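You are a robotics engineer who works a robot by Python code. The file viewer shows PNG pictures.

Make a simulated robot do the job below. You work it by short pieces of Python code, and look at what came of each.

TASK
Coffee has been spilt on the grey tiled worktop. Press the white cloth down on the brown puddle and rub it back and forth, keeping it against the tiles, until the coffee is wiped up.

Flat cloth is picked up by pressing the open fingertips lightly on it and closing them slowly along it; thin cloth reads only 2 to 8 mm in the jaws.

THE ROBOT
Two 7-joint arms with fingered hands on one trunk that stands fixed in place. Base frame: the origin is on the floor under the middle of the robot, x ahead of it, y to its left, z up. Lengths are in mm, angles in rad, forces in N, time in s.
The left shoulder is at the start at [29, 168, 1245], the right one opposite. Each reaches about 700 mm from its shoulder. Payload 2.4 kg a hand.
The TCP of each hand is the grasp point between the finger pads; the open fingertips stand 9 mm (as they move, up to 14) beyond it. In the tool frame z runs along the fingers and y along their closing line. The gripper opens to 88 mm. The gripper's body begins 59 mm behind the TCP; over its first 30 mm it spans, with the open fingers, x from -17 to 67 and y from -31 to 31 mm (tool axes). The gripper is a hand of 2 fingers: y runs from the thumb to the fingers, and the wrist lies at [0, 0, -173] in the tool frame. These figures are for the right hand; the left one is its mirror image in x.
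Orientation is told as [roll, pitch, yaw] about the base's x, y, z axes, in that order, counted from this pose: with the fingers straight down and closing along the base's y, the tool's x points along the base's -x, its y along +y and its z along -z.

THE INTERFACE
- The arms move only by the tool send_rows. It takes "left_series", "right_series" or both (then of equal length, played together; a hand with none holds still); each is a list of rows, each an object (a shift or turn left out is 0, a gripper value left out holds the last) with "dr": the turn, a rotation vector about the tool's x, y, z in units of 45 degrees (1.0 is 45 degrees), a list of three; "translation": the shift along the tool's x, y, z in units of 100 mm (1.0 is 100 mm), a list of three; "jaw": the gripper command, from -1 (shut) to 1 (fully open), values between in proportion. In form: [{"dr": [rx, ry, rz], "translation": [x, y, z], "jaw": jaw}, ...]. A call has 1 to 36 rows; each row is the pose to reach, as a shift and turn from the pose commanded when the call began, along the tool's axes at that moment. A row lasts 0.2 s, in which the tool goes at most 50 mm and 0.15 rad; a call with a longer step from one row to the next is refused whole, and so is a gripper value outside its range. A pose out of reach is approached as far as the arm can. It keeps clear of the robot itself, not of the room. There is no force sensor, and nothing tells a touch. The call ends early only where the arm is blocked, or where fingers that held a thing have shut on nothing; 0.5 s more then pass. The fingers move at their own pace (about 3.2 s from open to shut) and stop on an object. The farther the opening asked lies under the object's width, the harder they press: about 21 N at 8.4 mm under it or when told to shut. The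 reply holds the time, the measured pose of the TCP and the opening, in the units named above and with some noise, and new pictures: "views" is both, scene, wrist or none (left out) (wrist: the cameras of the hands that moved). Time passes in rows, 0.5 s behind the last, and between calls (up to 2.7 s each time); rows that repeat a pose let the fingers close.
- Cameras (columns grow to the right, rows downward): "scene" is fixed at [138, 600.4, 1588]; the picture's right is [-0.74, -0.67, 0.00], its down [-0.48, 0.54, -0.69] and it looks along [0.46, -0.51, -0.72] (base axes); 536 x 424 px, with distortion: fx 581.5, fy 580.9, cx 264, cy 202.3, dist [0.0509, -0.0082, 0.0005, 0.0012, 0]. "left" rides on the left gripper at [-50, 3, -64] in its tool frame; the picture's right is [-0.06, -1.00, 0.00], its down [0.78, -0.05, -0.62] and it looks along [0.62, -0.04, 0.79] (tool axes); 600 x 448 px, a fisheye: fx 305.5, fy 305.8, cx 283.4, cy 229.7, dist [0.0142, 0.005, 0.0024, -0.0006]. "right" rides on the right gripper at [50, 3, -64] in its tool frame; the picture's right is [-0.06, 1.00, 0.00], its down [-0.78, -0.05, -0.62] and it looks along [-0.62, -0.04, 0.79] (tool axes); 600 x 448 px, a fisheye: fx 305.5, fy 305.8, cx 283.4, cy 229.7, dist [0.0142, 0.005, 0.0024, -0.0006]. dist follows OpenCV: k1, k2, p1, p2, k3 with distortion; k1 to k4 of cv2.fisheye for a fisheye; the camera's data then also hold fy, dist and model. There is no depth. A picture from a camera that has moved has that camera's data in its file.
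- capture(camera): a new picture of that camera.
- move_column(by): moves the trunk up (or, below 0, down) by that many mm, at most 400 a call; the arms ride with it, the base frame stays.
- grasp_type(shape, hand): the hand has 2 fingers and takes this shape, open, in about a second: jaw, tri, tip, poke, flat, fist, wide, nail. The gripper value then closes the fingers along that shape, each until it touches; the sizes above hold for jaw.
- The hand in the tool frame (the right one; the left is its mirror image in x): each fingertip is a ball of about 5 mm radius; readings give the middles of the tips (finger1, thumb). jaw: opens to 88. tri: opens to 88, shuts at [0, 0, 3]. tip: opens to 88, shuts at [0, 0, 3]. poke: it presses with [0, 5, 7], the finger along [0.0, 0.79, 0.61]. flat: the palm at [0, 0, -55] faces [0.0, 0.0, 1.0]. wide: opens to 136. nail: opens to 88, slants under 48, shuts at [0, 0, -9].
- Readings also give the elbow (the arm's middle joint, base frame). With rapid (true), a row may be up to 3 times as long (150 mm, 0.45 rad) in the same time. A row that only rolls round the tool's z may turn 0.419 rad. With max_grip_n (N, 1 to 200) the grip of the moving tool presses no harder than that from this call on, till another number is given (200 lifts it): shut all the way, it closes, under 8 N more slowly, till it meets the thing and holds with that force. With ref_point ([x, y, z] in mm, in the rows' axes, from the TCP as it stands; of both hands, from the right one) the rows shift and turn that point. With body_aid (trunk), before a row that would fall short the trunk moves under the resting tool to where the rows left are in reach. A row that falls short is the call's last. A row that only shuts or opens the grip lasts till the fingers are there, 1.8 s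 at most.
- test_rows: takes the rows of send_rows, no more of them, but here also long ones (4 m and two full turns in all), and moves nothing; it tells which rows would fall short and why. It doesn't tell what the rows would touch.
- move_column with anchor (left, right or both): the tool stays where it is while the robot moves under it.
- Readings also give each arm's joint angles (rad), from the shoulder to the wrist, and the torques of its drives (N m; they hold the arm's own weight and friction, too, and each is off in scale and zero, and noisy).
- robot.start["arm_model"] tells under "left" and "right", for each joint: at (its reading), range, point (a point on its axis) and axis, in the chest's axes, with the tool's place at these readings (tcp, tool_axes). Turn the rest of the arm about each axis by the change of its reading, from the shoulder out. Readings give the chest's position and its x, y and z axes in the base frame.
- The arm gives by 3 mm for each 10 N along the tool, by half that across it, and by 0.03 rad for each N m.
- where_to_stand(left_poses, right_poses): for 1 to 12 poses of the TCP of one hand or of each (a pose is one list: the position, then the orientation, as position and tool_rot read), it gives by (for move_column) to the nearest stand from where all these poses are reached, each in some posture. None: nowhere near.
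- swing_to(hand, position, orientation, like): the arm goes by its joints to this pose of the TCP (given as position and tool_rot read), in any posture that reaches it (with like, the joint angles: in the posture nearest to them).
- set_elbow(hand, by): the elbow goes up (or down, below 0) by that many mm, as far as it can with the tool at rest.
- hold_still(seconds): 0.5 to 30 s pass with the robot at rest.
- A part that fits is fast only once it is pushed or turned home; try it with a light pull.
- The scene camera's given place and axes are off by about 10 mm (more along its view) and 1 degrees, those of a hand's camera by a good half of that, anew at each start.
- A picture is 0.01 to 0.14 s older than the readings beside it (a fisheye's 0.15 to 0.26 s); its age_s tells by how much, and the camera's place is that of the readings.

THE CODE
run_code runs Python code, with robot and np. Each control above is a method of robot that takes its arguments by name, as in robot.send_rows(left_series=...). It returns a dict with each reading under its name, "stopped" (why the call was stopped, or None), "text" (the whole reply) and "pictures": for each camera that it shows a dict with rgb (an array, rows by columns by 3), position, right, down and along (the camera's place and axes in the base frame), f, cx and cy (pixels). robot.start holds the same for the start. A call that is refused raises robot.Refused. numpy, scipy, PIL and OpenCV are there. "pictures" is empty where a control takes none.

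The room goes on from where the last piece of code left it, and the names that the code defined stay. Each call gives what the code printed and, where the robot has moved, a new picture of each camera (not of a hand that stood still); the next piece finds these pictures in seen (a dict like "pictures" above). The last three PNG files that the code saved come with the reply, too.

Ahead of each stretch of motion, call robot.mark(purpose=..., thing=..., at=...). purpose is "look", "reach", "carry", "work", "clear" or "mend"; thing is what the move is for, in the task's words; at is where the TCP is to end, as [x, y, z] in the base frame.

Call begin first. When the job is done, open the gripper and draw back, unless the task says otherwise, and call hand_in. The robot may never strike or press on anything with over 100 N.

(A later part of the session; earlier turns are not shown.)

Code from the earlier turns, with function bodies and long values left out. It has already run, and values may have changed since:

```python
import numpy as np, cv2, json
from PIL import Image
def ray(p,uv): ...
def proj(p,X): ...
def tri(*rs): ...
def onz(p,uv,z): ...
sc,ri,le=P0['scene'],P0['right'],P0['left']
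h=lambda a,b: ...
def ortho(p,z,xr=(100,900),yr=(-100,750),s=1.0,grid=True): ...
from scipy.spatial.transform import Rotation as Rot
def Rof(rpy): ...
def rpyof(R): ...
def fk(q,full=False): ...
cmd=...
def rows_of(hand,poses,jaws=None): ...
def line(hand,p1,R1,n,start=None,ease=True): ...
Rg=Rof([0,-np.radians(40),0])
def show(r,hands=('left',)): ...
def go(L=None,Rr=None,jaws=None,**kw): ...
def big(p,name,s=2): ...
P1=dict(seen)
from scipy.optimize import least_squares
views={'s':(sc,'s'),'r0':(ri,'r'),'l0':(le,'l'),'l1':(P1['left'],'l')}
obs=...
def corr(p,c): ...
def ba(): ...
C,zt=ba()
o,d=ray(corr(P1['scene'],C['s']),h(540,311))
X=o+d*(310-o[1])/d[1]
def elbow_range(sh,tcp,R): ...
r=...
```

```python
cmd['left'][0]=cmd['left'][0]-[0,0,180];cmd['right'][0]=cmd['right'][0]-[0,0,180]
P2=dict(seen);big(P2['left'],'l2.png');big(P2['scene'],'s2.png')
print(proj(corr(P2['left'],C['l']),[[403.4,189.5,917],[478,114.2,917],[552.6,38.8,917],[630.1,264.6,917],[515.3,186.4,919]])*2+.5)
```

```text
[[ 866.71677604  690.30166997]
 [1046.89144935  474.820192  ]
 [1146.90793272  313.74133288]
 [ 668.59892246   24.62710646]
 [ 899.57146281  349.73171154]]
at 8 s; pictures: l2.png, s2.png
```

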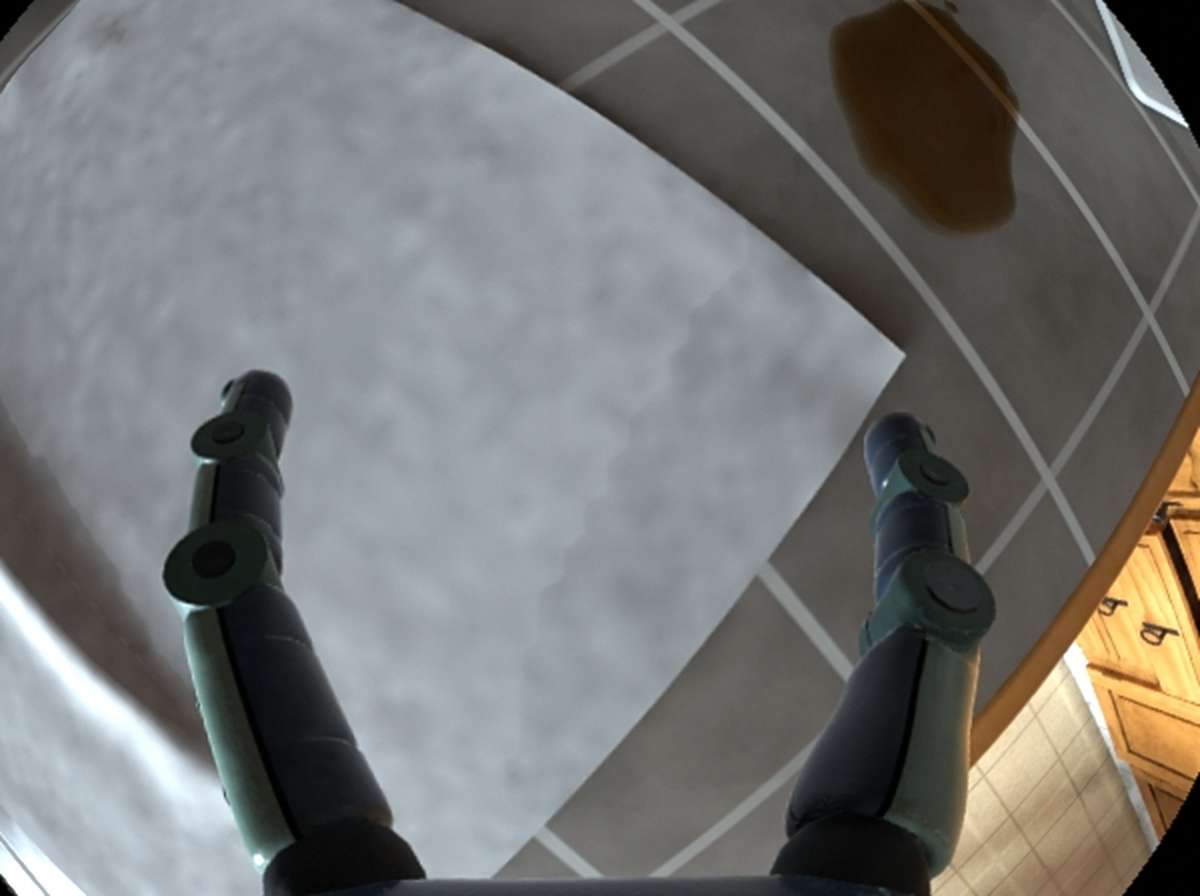

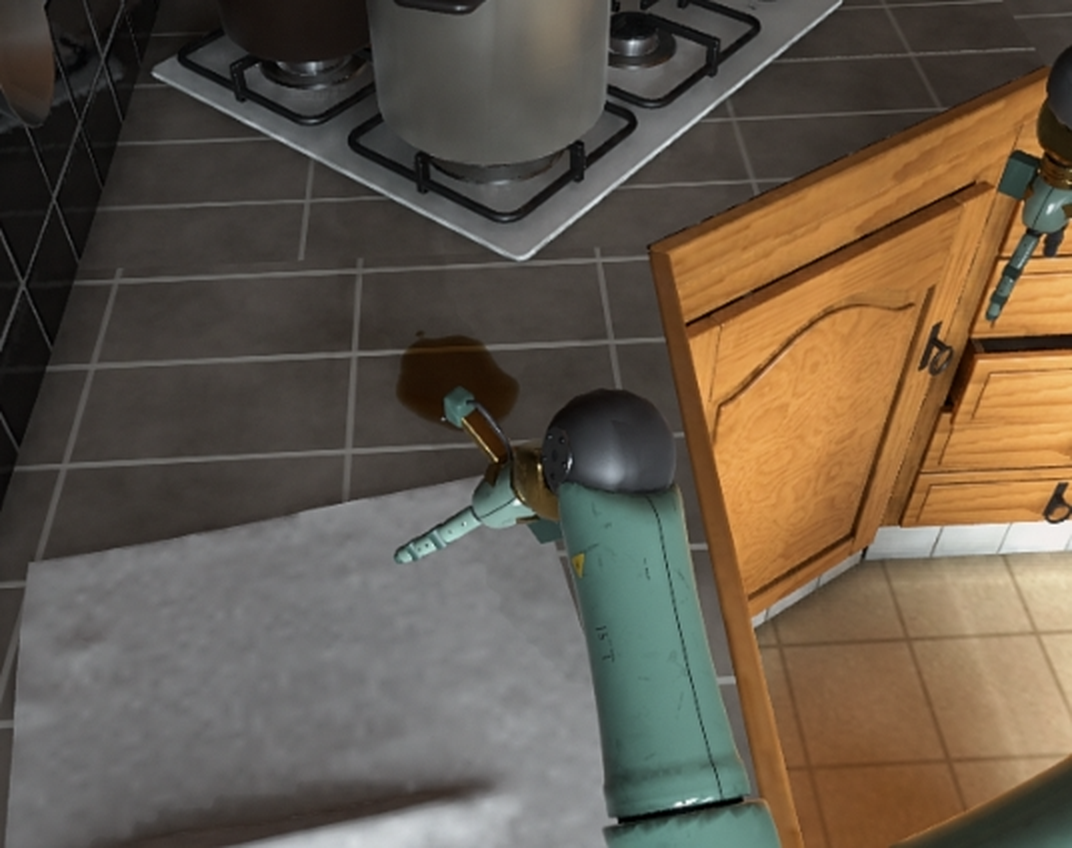

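```python
views['l2']=(P2['left'],'l')
obs['T3']['l2']=(1049,478);obs['T4']['l2']=(1149,316);obs['T7']['l2']=(671,24);obs['A']['l2']=(907,355);obs['drop']['l2']=(951,7)
obs['T4']['s']=(611,342)
C,zt=ba()
m=ortho(corr(P1['left'],C['l']),zt,xr=(520,720),yr=(60,260),s=4);Image.fromarray(m).save('pud.png')
```

```text
z 919.767130969948 sd 2.307429393546587 rms 0.4394310486071397
{'s': array([-2.815e+00,  4.125e+00,  1.183e+00, -7.000e-03,  2.000e-03,
        1.200e-02]), 'r': array([-1.368, -0.953, -2.277, -0.   , -0.004,  0.008]), 'l': array([-0.315,  0.692, -1.995, -0.009,  0.004, -0.005])}
{'T1': [327.2, 263.8], 'T2': [400.8, 189.1], 'T3': [474.7, 114.3], 'T4': [548.8, 39.7], 'T5': [253.0, 339.5], 'T6': [698.6, 188.9], 'T7': [625.5, 263.4], 'drop': [675.4, 136.6], 'A': [511.4, 185.1], 'B': [714.8, 477.6]}
at 8 s; pictures: pud.png
```

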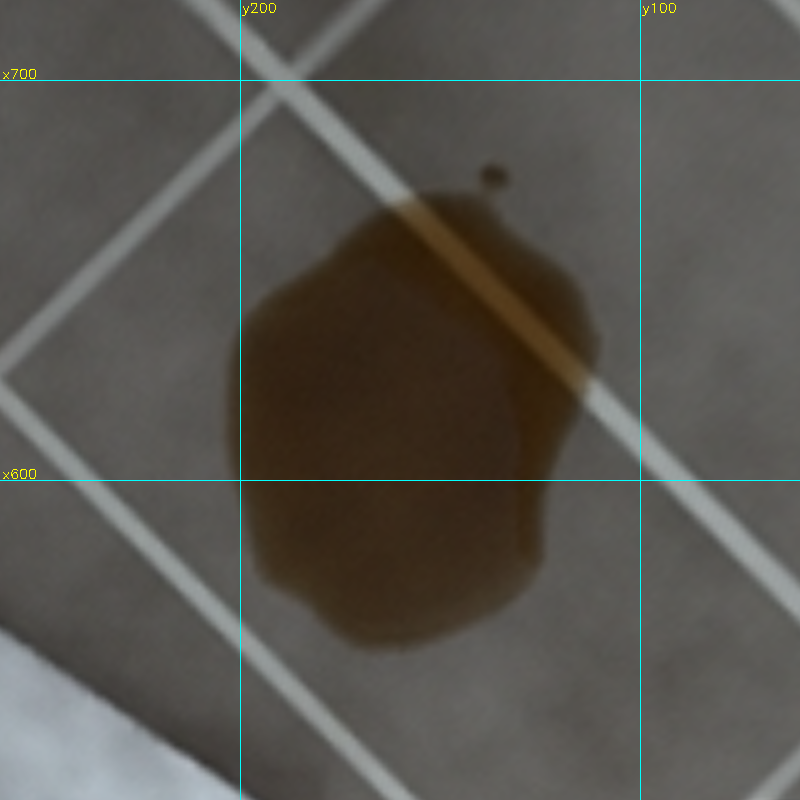

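```python
cmd['left'][0]=cmd['left'][0]+[-2.5,-1.8,1.8]   # bring my bookkeeping onto the readings
robot.mark(purpose='reach',thing='white cloth',at=[497,295,928])
L=line('left',[497,295,940],Rg,5)+[(np.array([497,295,z]),Rg) for z in (935,931,928.5)]
r=go(L)
```

```text
t 9.4 stopped None chest [33.2, -0.6, 1064.5]
left pos [494.7, 294.5, 928.3] cmd [497.  295.  928.5] rot [0.003, -0.696, -0.002] gap 88.2 elbow [161.3, 408.3, 1016.0]
   q [1.14, 1.175, -0.888, 1.862, 1.019, -1.21, 2.201] tau [4.56, 4.49, 2.59, 0.06, 0.07, -0.04, 0.0] tips [[-0.5, 49.1, 3.2], [-0.2, -49.8, 2.4]]
at 9 s; pictures: scene, left
```

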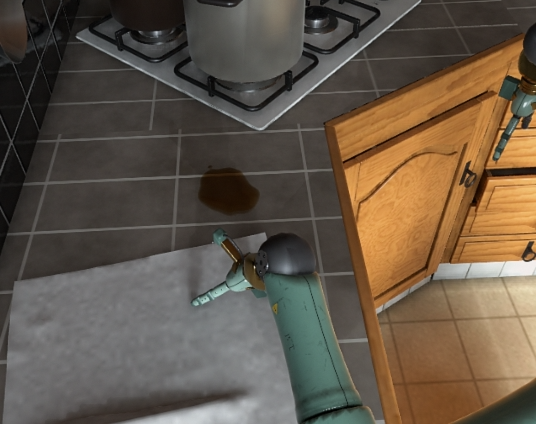

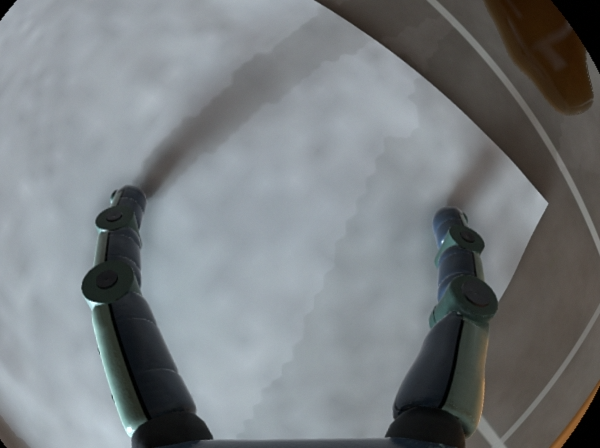

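```python
def jac(r):
    P,A,T=fk(np.array(r['left_joint angles']),True);M=np.array(r['chest axes']).T
    return np.array([M@np.cross(A[i],P[-1]-P[i]) for i in range(7)])/1000
print(jac(r).round(3))
big(seen['left'],'l3.png')
for i in range(3):
    c=robot.capture(camera='left');print(c.get('time'),c.get('left_position'),c.get('left_joint torques'))
```

```text
[[ 0.133 -0.001  0.444]
 [-0.107  0.447  0.067]
 [ 0.097  0.045  0.368]
 [-0.091 -0.31   0.069]
 [-0.073 -0.131 -0.062]
 [ 0.107 -0.102  0.09 ]
 [ 0.    -0.     0.   ]]
None None None
None None None
None None None
at 9 s; pictures: l3.png
```

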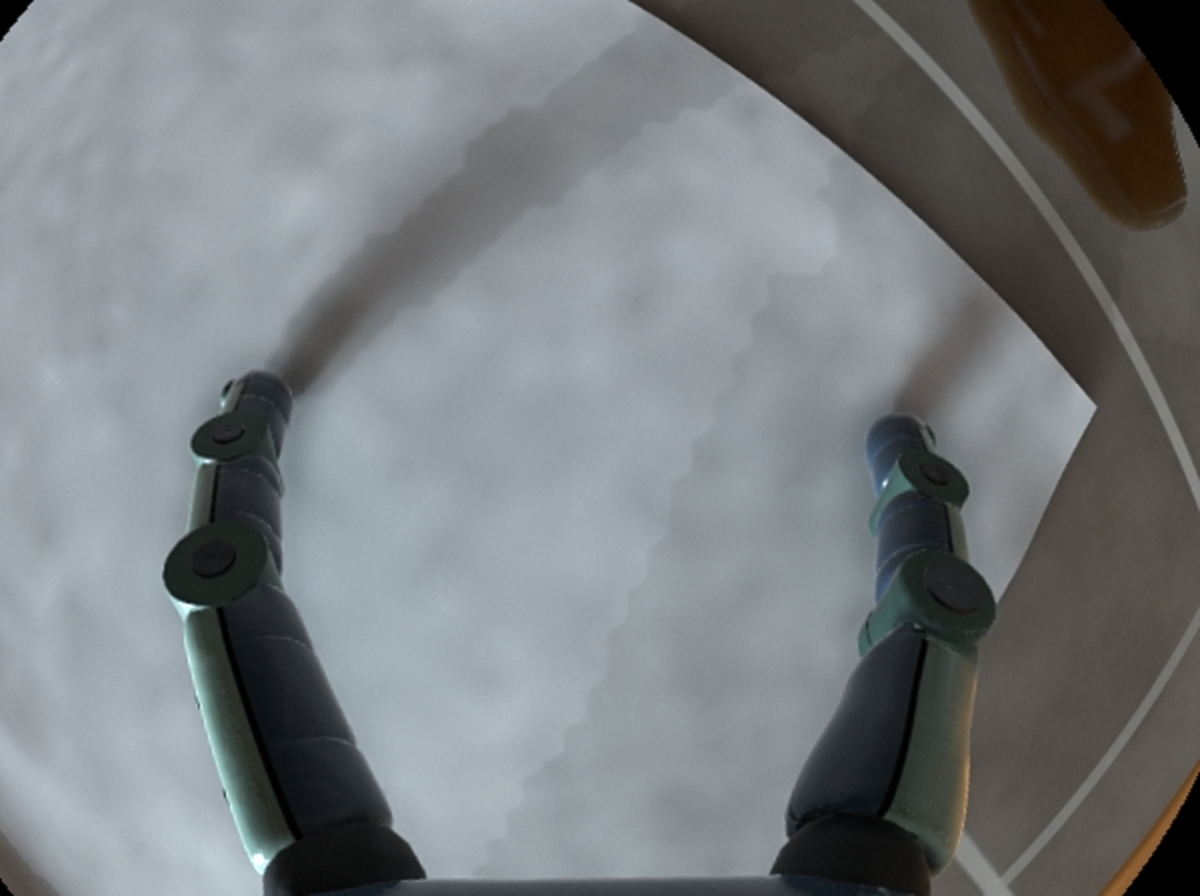

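```python
robot.mark(purpose='reach',thing='white cloth',at=[497,295,927])
n=18
zs=np.linspace(928,926.5,n);jw=np.r_[np.linspace(1,-1,17)[1:],-1,-1]
r=go([(np.array([497,295,z]),Rg) for z in zs],jaws=jw)
```

```text
t 19.8 stopped None chest [32.9, -0.8, 1064.4]
left pos [497.2, 295.2, 927.8] cmd [497.  295.  926.5] rot [0.002, -0.696, 0.0] gap 10.5 elbow [161.3, 408.3, 1016.0]
   q [1.136, 1.175, -0.887, 1.854, 1.021, -1.204, 2.194] tau [4.64, 4.68, 2.21, -0.03, 0.06, -0.12, 0.01] tips [[0.1, 3.2, 0.4], [-0.2, -6.4, 1.0]]
at 20 s; pictures: scene, left
```

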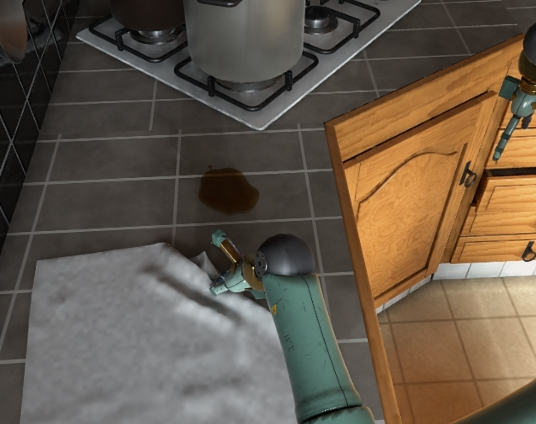

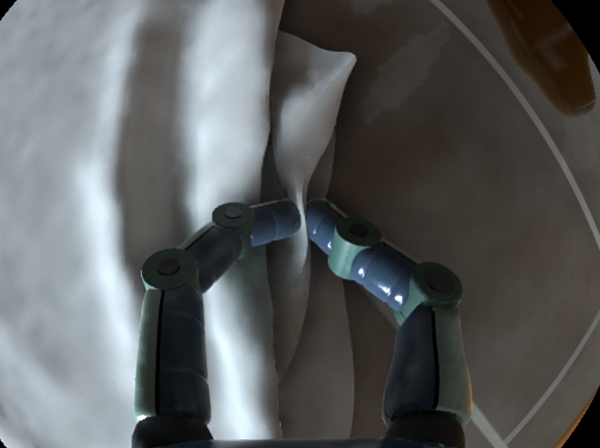

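```python
P4=dict(seen)
def zoom(p,box,s,name,g=0.7):
    a=(255*(p['rgb']/255.)**g).astype(np.uint8);im=Image.fromarray(a).crop(box);im.resize((im.width*s,im.height*s),Image.LANCZOS).save(name)
zoom(seen['left'],(120,0,480,448),3,'l4.png');zoom(seen['scene'],(120,210,320,350),5,'s4.png')
c=robot.capture(camera='right');print(c.keys())
pr=c['pictures']['right'] if 'pictures' in c else c
zoom(pr,(450,230,600,420),5,'r4.png')
```

```text
dict_keys(['stopped', 'text', 'taken', 'pictures'])
at 20 s; pictures: l4.png, s4.png, r4.png
```

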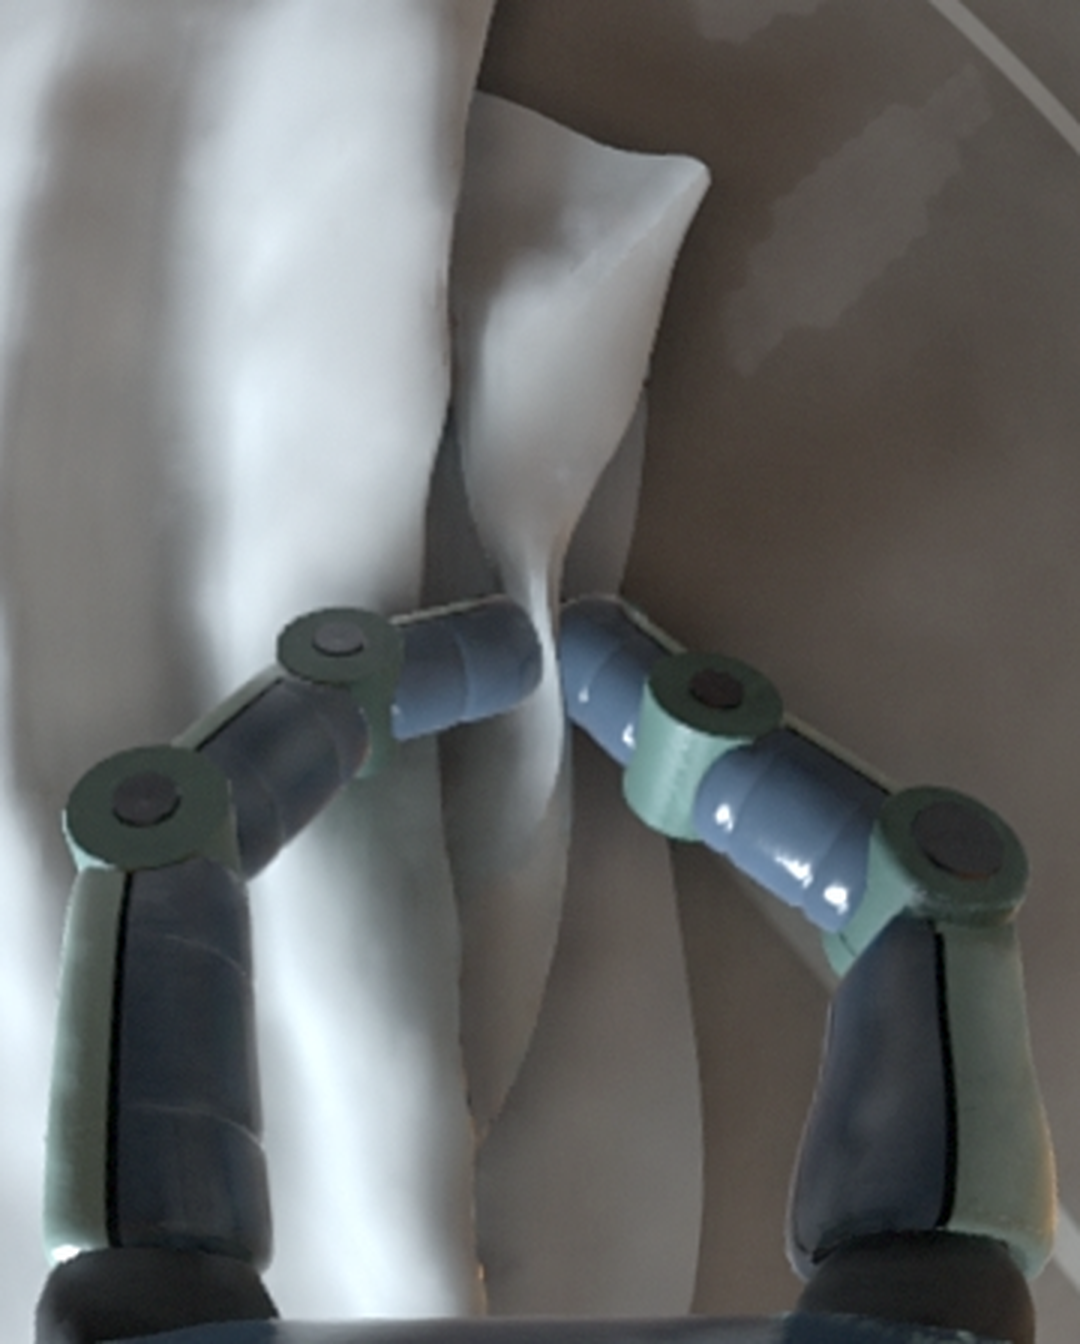

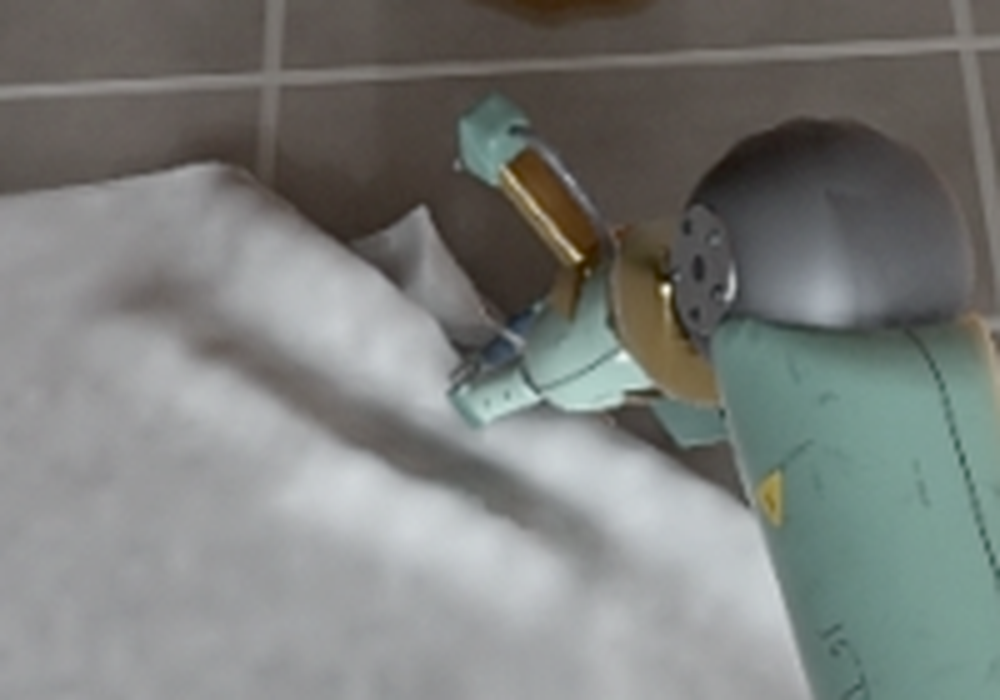

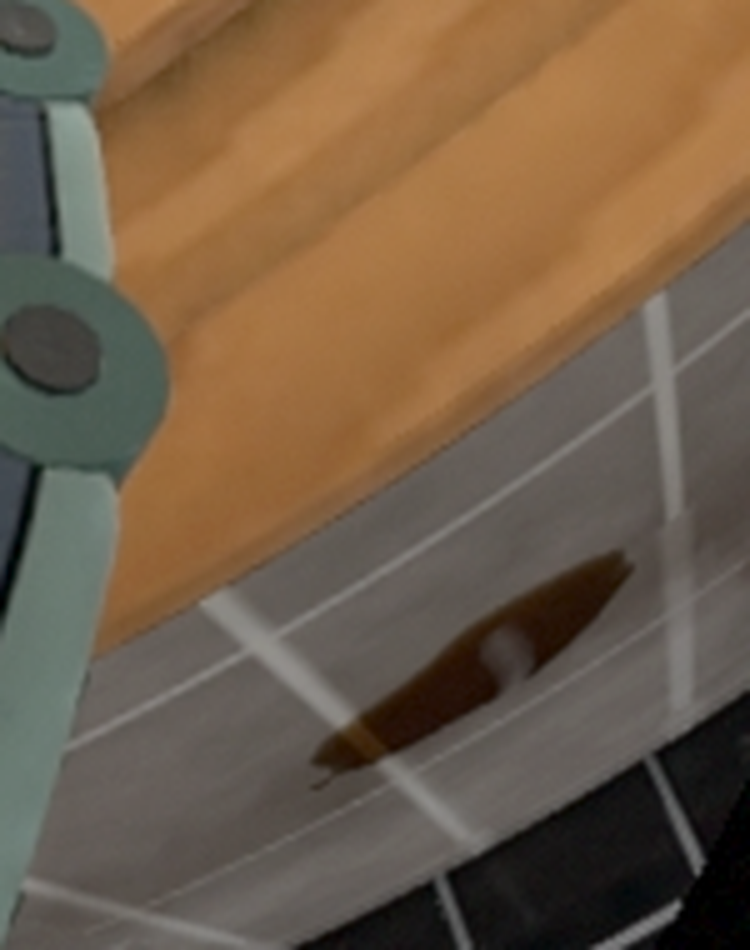

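```python
Rw=Rof([0,-np.radians(48),0])
robot.mark(purpose='carry',thing='white cloth',at=[612,140,942])
L=line('left',[612,140,942],Rw,11)
zz=[934,942,947,950,951,951,950,949,947,945,942]
L=[(np.array([p[0],p[1],z]),R) for (p,R),z in zip(L,zz)]
print(robot.test_rows(left_series=rows_of('left',L+[(np.array([650,120,924.]),Rw),(np.array([684,110,922.]),Rw)]))['text'])
r=go(L)
```

```text
every row is in reach
left fingertips at the last pose, as now bent (base frame): [[684.0, 113.0, 921.0], [685.0, 103.0, 920.0]]
t 23.1 stopped None chest [33.7, -0.6, 1065.9]
left pos [612.1, 140.1, 942.0] cmd [612. 140. 942.] rot [0.003, -0.837, 0.001] gap 7.6 elbow [287.6, 282.5, 993.3]
   q [1.34, 0.531, -1.014, 1.417, 0.635, -1.244, 2.323] tau [10.8, 0.57, 3.26, 0.66, -0.06, 0.21, -0.02] tips [[0.5, 3.0, 1.4], [0.2, -6.7, 1.9]]
at 23 s; pictures: scene, left
```

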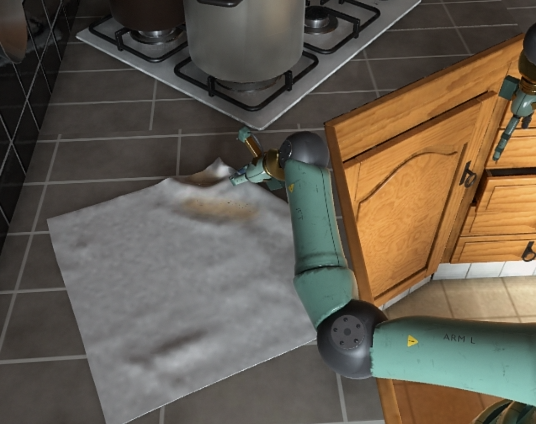

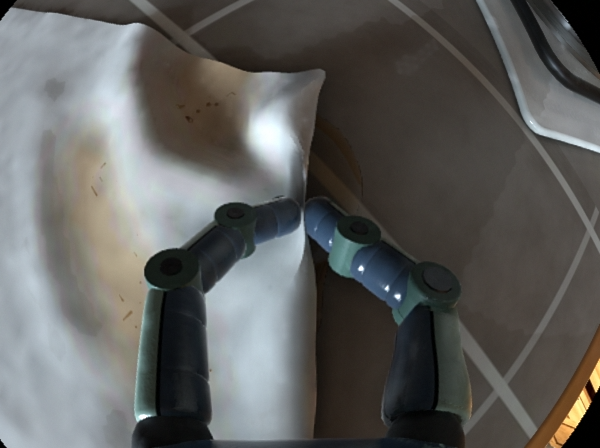

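```python
robot.mark(purpose='work',thing='white cloth on the brown puddle',at=[610,130,928])
r=robot.set_elbow(hand='left',by=55);show(r)
Rw=Rot.from_euler('x',-np.radians(10)).as_matrix()@Rof([0,-np.radians(48),0])
r=go(line('left',[610,130,928.5],Rw,5))
print(jac(r).round(3))
```

```text
t 24.1 stopped None chest [33.7, -0.6, 1066.1]
left pos [612.2, 140.3, 942.5] cmd [612. 140. 942.] rot [0.005, -0.84, -0.001] gap 7.6 elbow [289.2, 301.1, 1051.8]
   q [1.616, 0.609, -1.471, 1.417, 0.84, -1.066, 2.538] tau [9.72, 0.87, 3.5, -0.22, -0.05, 0.17, 0.04] tips [[0.5, 3.0, 1.4], [0.2, -6.7, 1.9]]
t 25.5 stopped None chest [33.6, -0.4, 1066.0]
left pos [609.7, 130.8, 927.7] cmd [610.  130.  928.5] rot [-0.257, -0.825, 0.196] gap 7.6 elbow [282.8, 308.4, 1033.3]
   q [1.538, 0.637, -1.408, 1.431, 0.864, -0.96, 2.604] tau [9.02, 0.69, 3.33, 0.55, 0.01, 0.14, 0.04] tips [[0.5, 3.0, 1.4], [0.2, -6.7, 1.9]]
[[ 0.134 -0.001  0.557]
 [ 0.036  0.571 -0.004]
 [ 0.084 -0.04   0.36 ]
 [-0.16  -0.328  0.051]
 [-0.081 -0.087 -0.077]
 [ 0.059 -0.135  0.091]
 [ 0.    -0.     0.   ]]
at 25 s; pictures: scene, left
```

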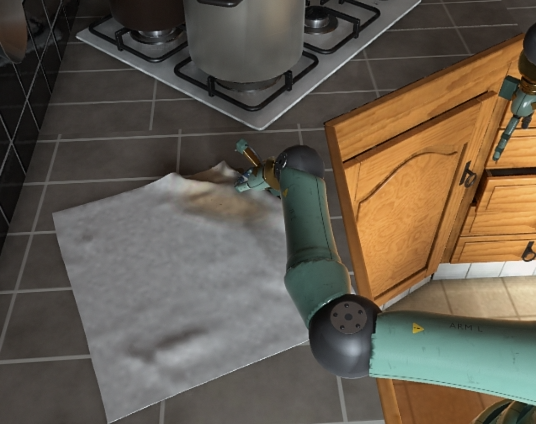

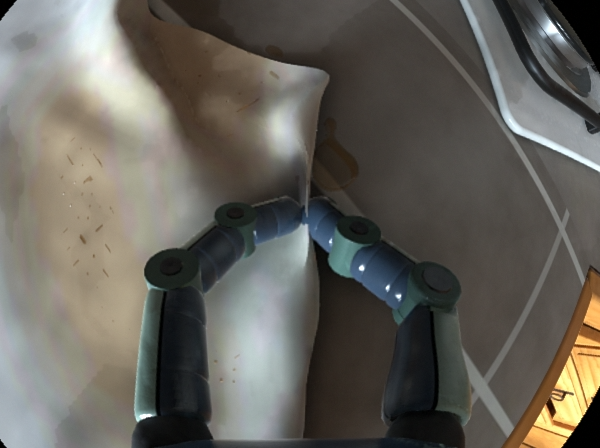

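```python
def strokes(wps,R,step=24):
    out=[];p=cmd['left'][0].copy()
    for w in wps:
        w=np.array(w,float);n=max(2,int(np.ceil(np.linalg.norm(w-p)/step)))
        for i in range(1,n+1):
            t=i/n;s=0.3*t+0.7*(0.5-0.5*np.cos(np.pi*t));out.append((p+(w-p)*s,R))
        p=w
    return out
robot.mark(purpose='work',thing='white cloth on the brown puddle',at=[585,180,925])
L=strokes([[610,128,925],[600,82,925],[585,180,925]],Rw,20)
r=go(L);zoom(seen['left'],(100,0,500,400),2,'l5.png')
```

```text
t 27.8 stopped None chest [33.2, -0.6, 1064.6]
left pos [585.3, 178.5, 927.3] cmd [585. 180. 925.] rot [-0.259, -0.83, 0.194] gap 6.9 elbow [249.5, 349.8, 1037.5]
   q [1.543, 0.831, -1.433, 1.583, 0.909, -0.915, 2.583] tau [3.93, 3.73, 0.56, -0.95, 0.22, -0.66, 0.01] tips [[-0.1, 2.5, 0.2], [0.2, -6.7, 1.9]]
at 28 s; pictures: scene, left, l5.png
```

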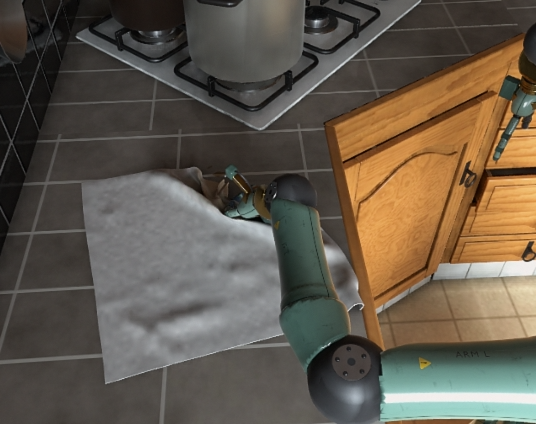

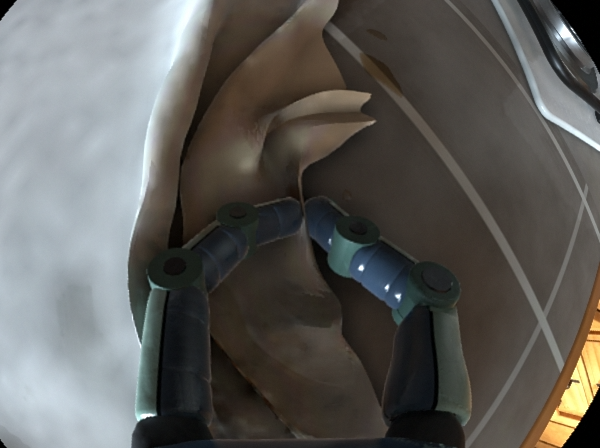

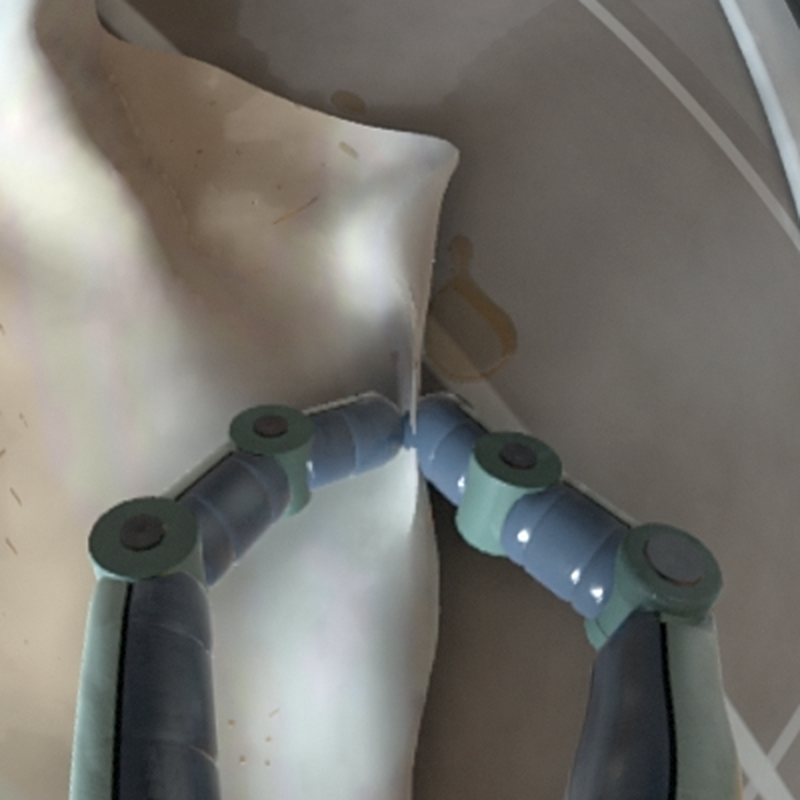

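```python
zoom(seen['left'],(150,0,550,400),3,'l6.png',0.6)
pl=corr(seen['left'],C['l'])
print(onz(pl,(378,34),920),onz(pl,(363,55),920),onz(pl,(400,88),920),onz(pl,(348,195),920))
Image.fromarray(ortho(corr(seen['scene'],C['s']),921)).save('o_s6.png')
```

```text
[679.1 137.4 920. ] [661.9 146.7 920. ] [649.2 130.2 920. ] [598.6 156.1 920. ]
at 28 s; pictures: l6.png, o_s6.png
```

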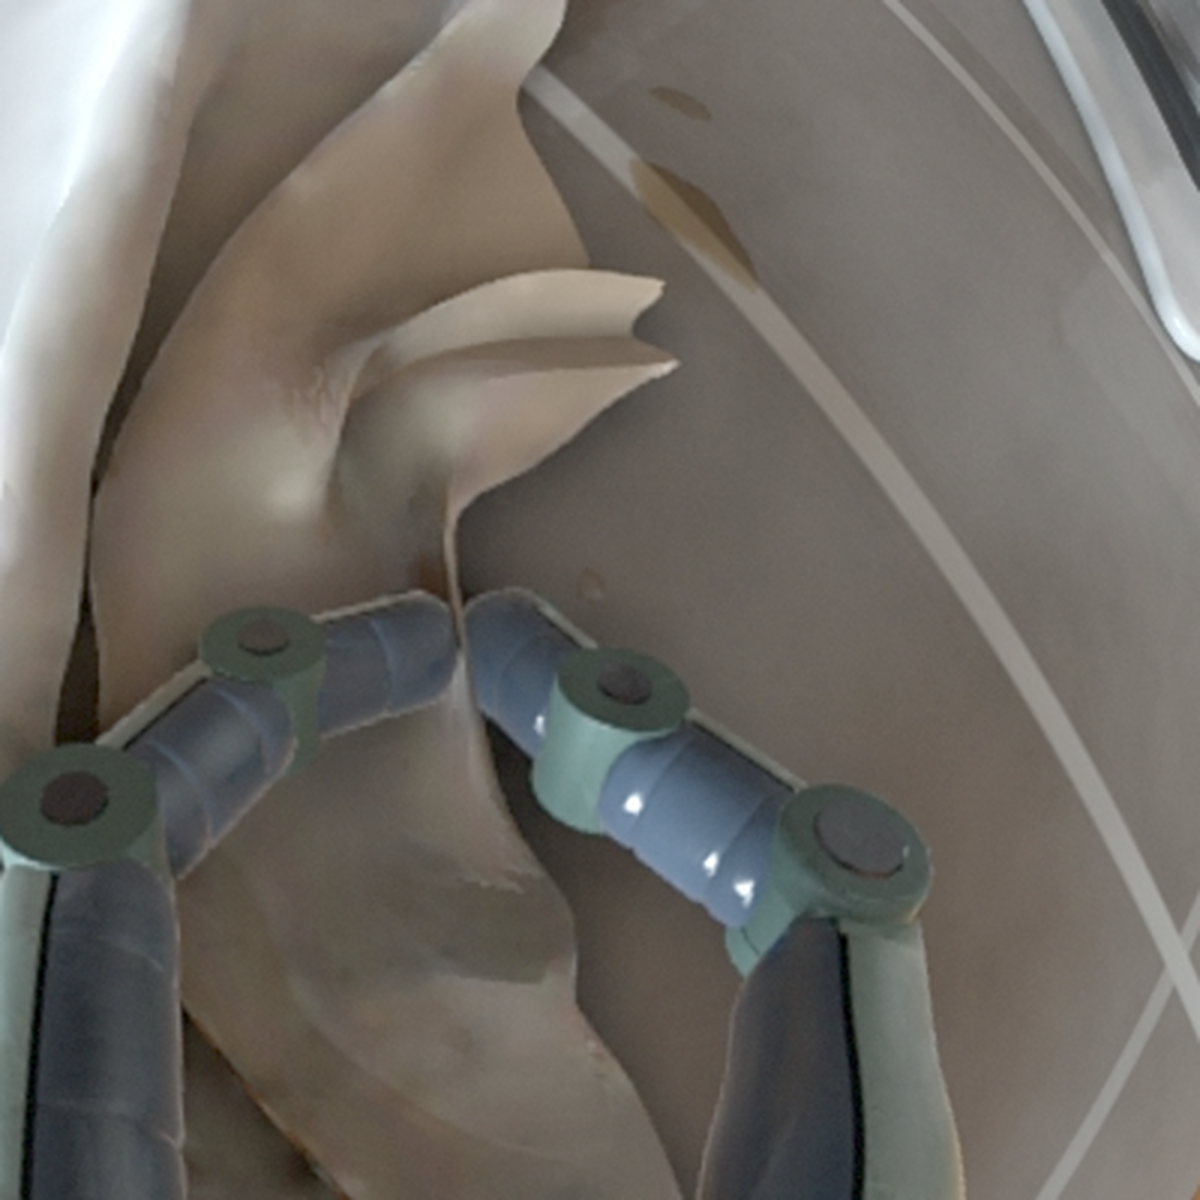

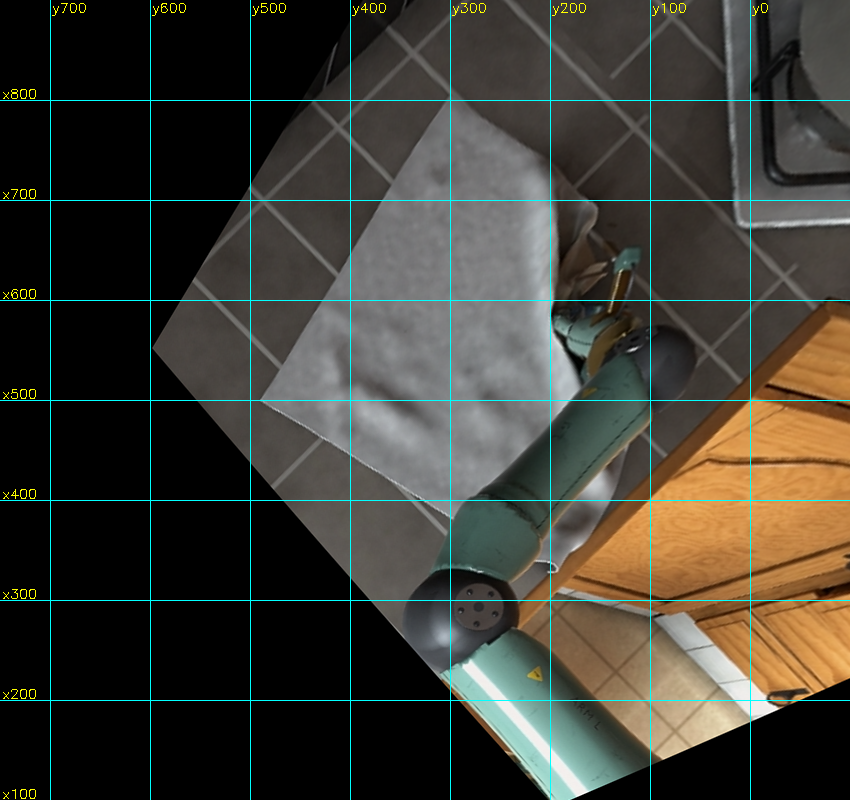

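```python
z=925.3
L=strokes([[606,100,z],[626,188,z],[648,98,z],[660,176,z],[677,98,z],[672,190,z]],Rw,20)
t=robot.test_rows(left_series=rows_of('left',L))['text'];print(len(L),t)
if 'every row' in t:
    robot.mark(purpose='work',thing='white cloth on the brown puddle',at=[672,190,925])
    r=go(L)
```

```text
28 every row is in reach
left fingertips at the last pose, as now bent (base frame): [[673.0, 192.0, 923.0], [674.0, 183.0, 924.0]]
t 33.9 stopped None chest [34.2, -1.0, 1064.9]
left pos [672.9, 187.9, 927.5] cmd [672.  190.  925.3] rot [-0.262, -0.826, 0.195] gap 7.2 elbow [295.8, 273.4, 1034.6]
   q [1.557, 0.503, -1.351, 0.89, 1.148, -0.784, 2.115] tau [8.27, 2.04, 1.58, -0.43, -0.06, -0.31, -0.01] tips [[0.2, 3.0, -0.1], [0.2, -6.7, 1.9]]
at 34 s; pictures: scene, left
```

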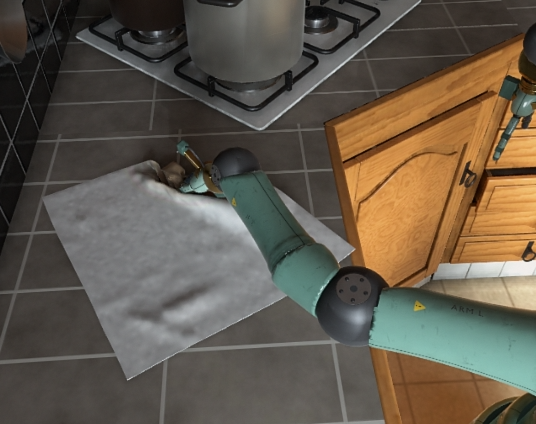

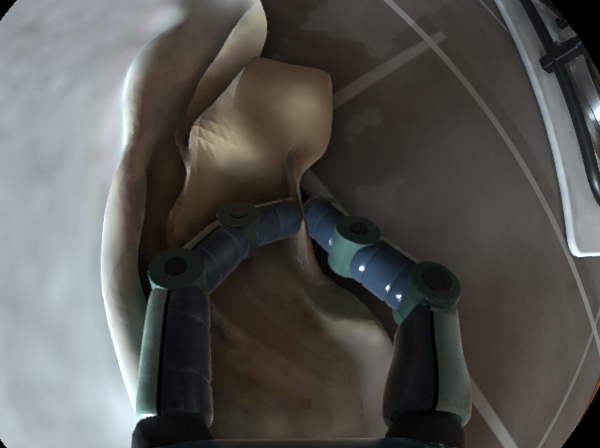

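```python
robot.mark(purpose='carry',thing='white cloth',at=[555,385,960])
n=13
L=line('left',[555,385,960],Rg,n)
L=[(p+np.array([0,0,75*np.sin(np.pi*(i+1)/n)]),R) for i,(p,R) in enumerate(L)]
print(robot.test_rows(left_series=rows_of('left',L))['text'])
r=go(L)
```

```text
every row is in reach
left fingertips at the last pose, as now bent (base frame): [[555.0, 387.0, 959.0], [556.0, 378.0, 958.0]]
t 37.5 stopped None chest [34.1, 1.4, 1065.1]
left pos [554.1, 384.5, 961.5] cmd [555. 385. 960.] rot [0.001, -0.694, -0.001] gap 5.5 elbow [188.6, 401.0, 1060.3]
   q [1.623, 1.122, -1.346, 1.306, 1.37, -1.035, 1.77] tau [8.16, 0.31, 3.51, 0.2, -0.05, 0.14, 0.05] tips [[-0.4, 3.0, 1.2], [0.2, -6.7, 1.9]]
at 38 s; pictures: scene, left
```

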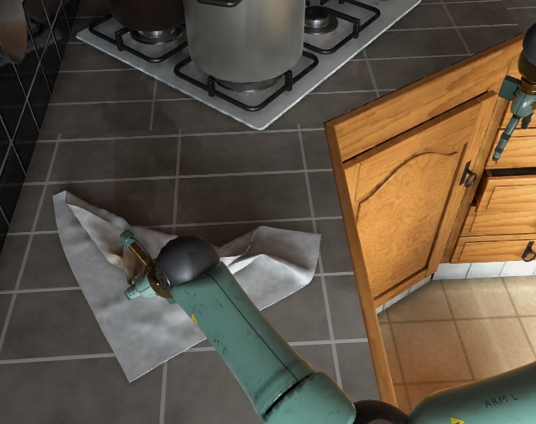

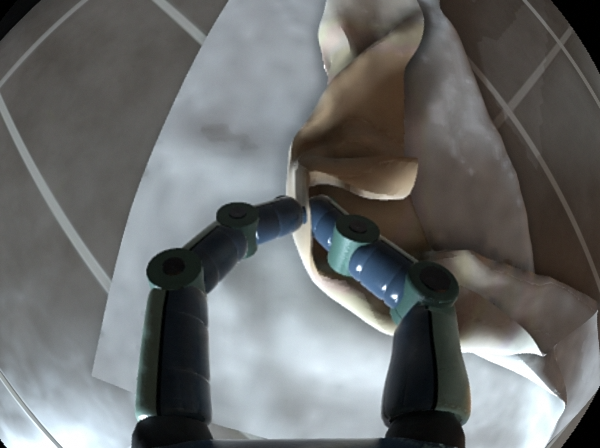

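```python
def avg(cam,n=6):
    ps=[robot.capture(camera=cam)['pictures'][cam] for _ in range(n)]
    p=dict(ps[-1]);p['rgb']=np.mean([q['rgb'] for q in ps],0).round().astype(np.uint8);return p
pa=avg('scene');pr=avg('right',3)
kw=dict(xr=(480,780),yr=(20,320),s=2,grid=False)
a=ortho(corr(P1['scene'],C['s']),920,**kw);b=ortho(corr(pa,C['s']),920,**kw)
Image.fromarray(np.clip(np.hstack([a,b])*1.8,0,255).astype(np.uint8)).save('cmp.png')
zoom(pr,(450,280,600,420),6,'r7.png',0.6)
```

```text
at 38 s; pictures: cmp.png, r7.png
```

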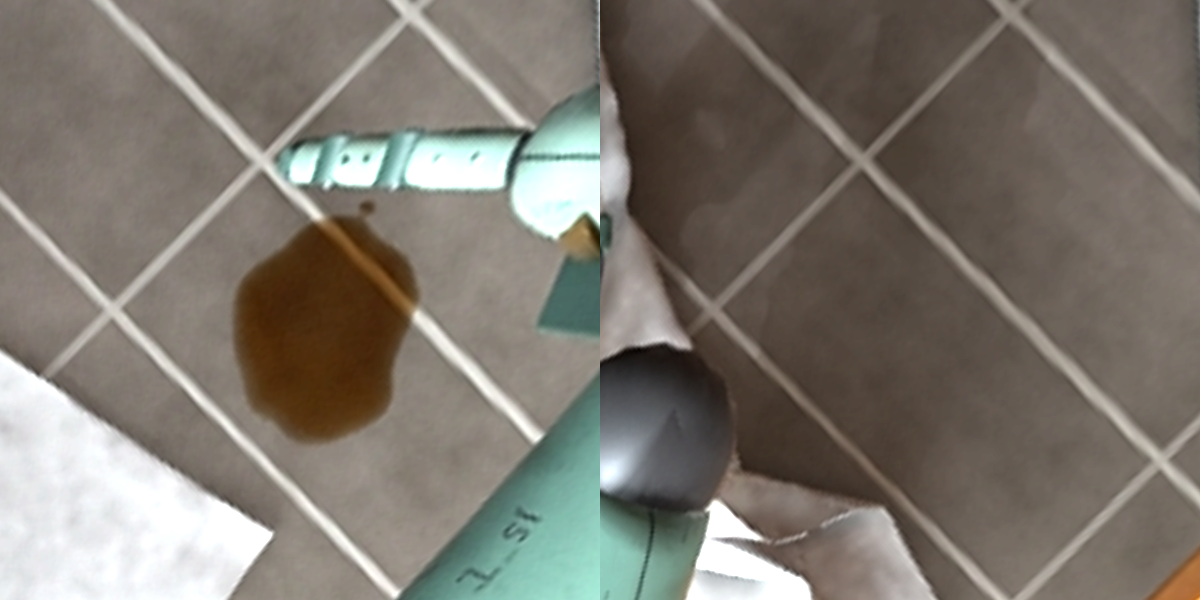

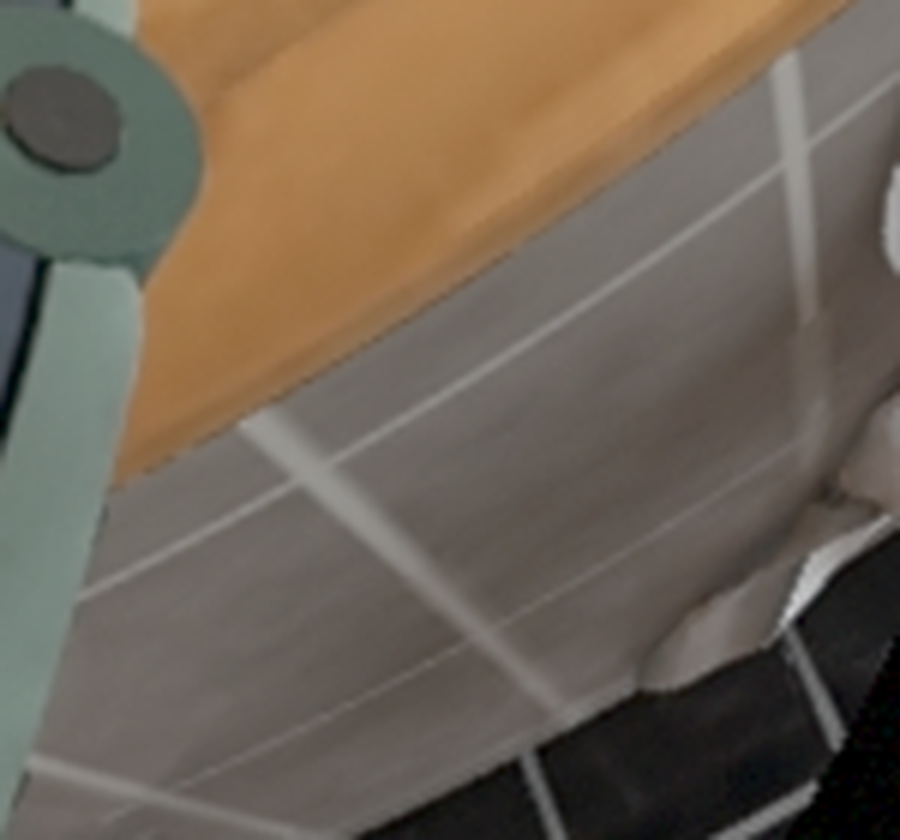

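```python
robot.mark(purpose='clear',thing='white cloth',at=[485,335,1100])
L=[(np.array([555,387,z]),Rg) for z in (952,945,943,943)]
up=[(np.array([554,387,950.]),Rg),(np.array([551,386,965.]),Rg)]
up+=line('left',[485,335,1100],Rg,7,start=up[-1])
jw=[-1,-1,-1,-0.2]+list(np.linspace(-0.2,1,len(up)+1)[1:])
r=go(L+up,jaws=jw)
```

```text
t 41.3 stopped None chest [33.9, 1.4, 1065.5]
left pos [485.4, 335.3, 1101.2] cmd [ 485.  335. 1100.] rot [0.0, -0.697, -0.001] gap 87.9 elbow [166.5, 410.3, 1103.4]
   q [1.923, 1.182, -1.227, 1.611, 1.396, -1.489, 1.977] tau [6.01, -2.35, 3.03, -0.31, -0.05, 0.16, -0.02] tips [[0.2, 49.8, 3.8], [-0.2, -50.1, 2.8]]
at 41 s; pictures: scene, left
```

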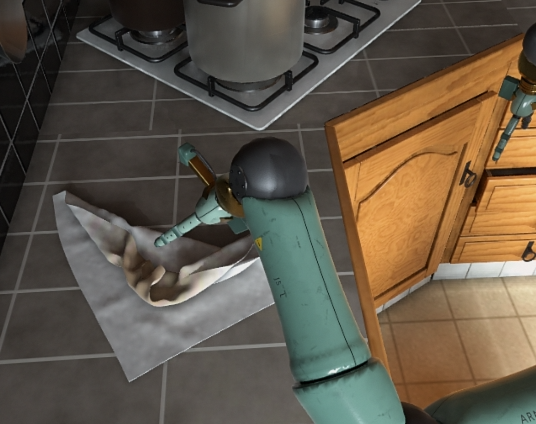

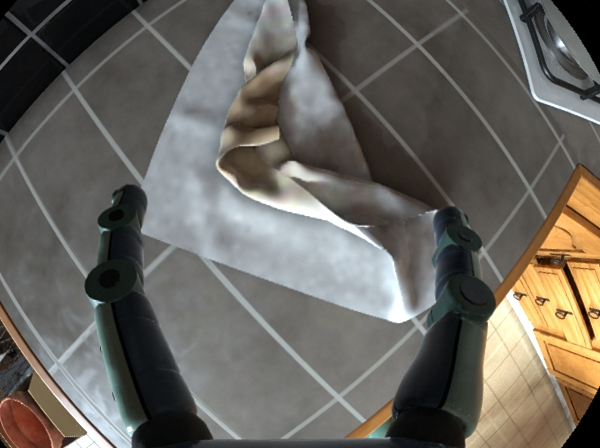

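```python
pl=avg('left')
a=ortho(corr(P1['left'],C['l']),920,**kw);b=ortho(corr(pl,C['l']),920,**kw)
Image.fromarray(np.clip(np.hstack([a,b])*1.6,0,255).astype(np.uint8)).save('cmp2.png')
```

```text
at 41 s; pictures: cmp2.png
```

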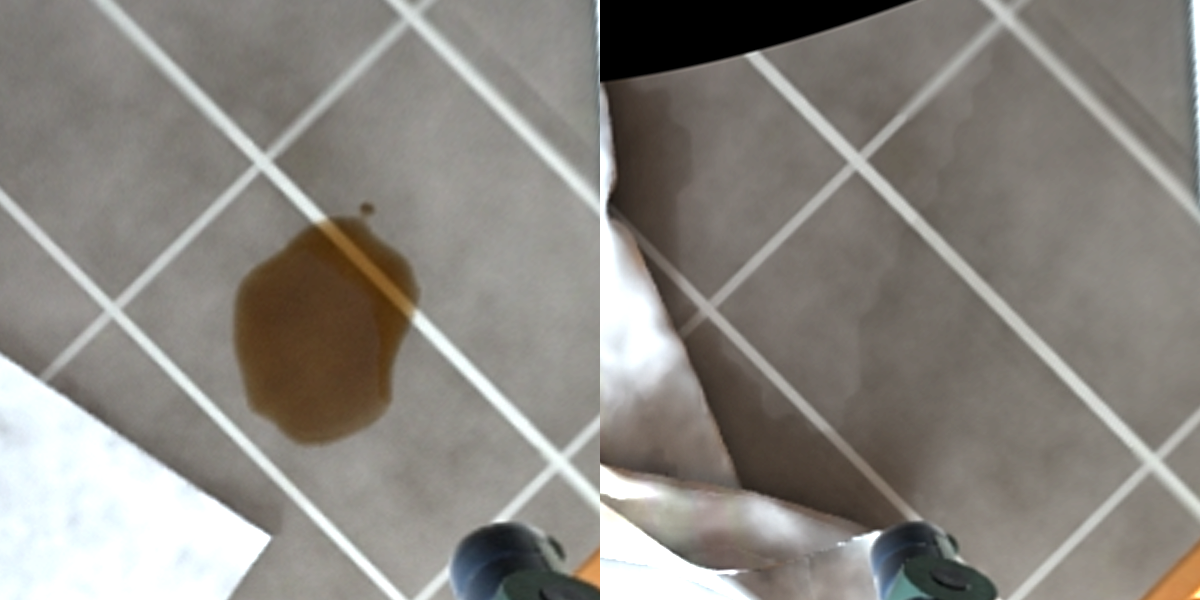

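Request:
hand_in()

```text
Handed in.
```

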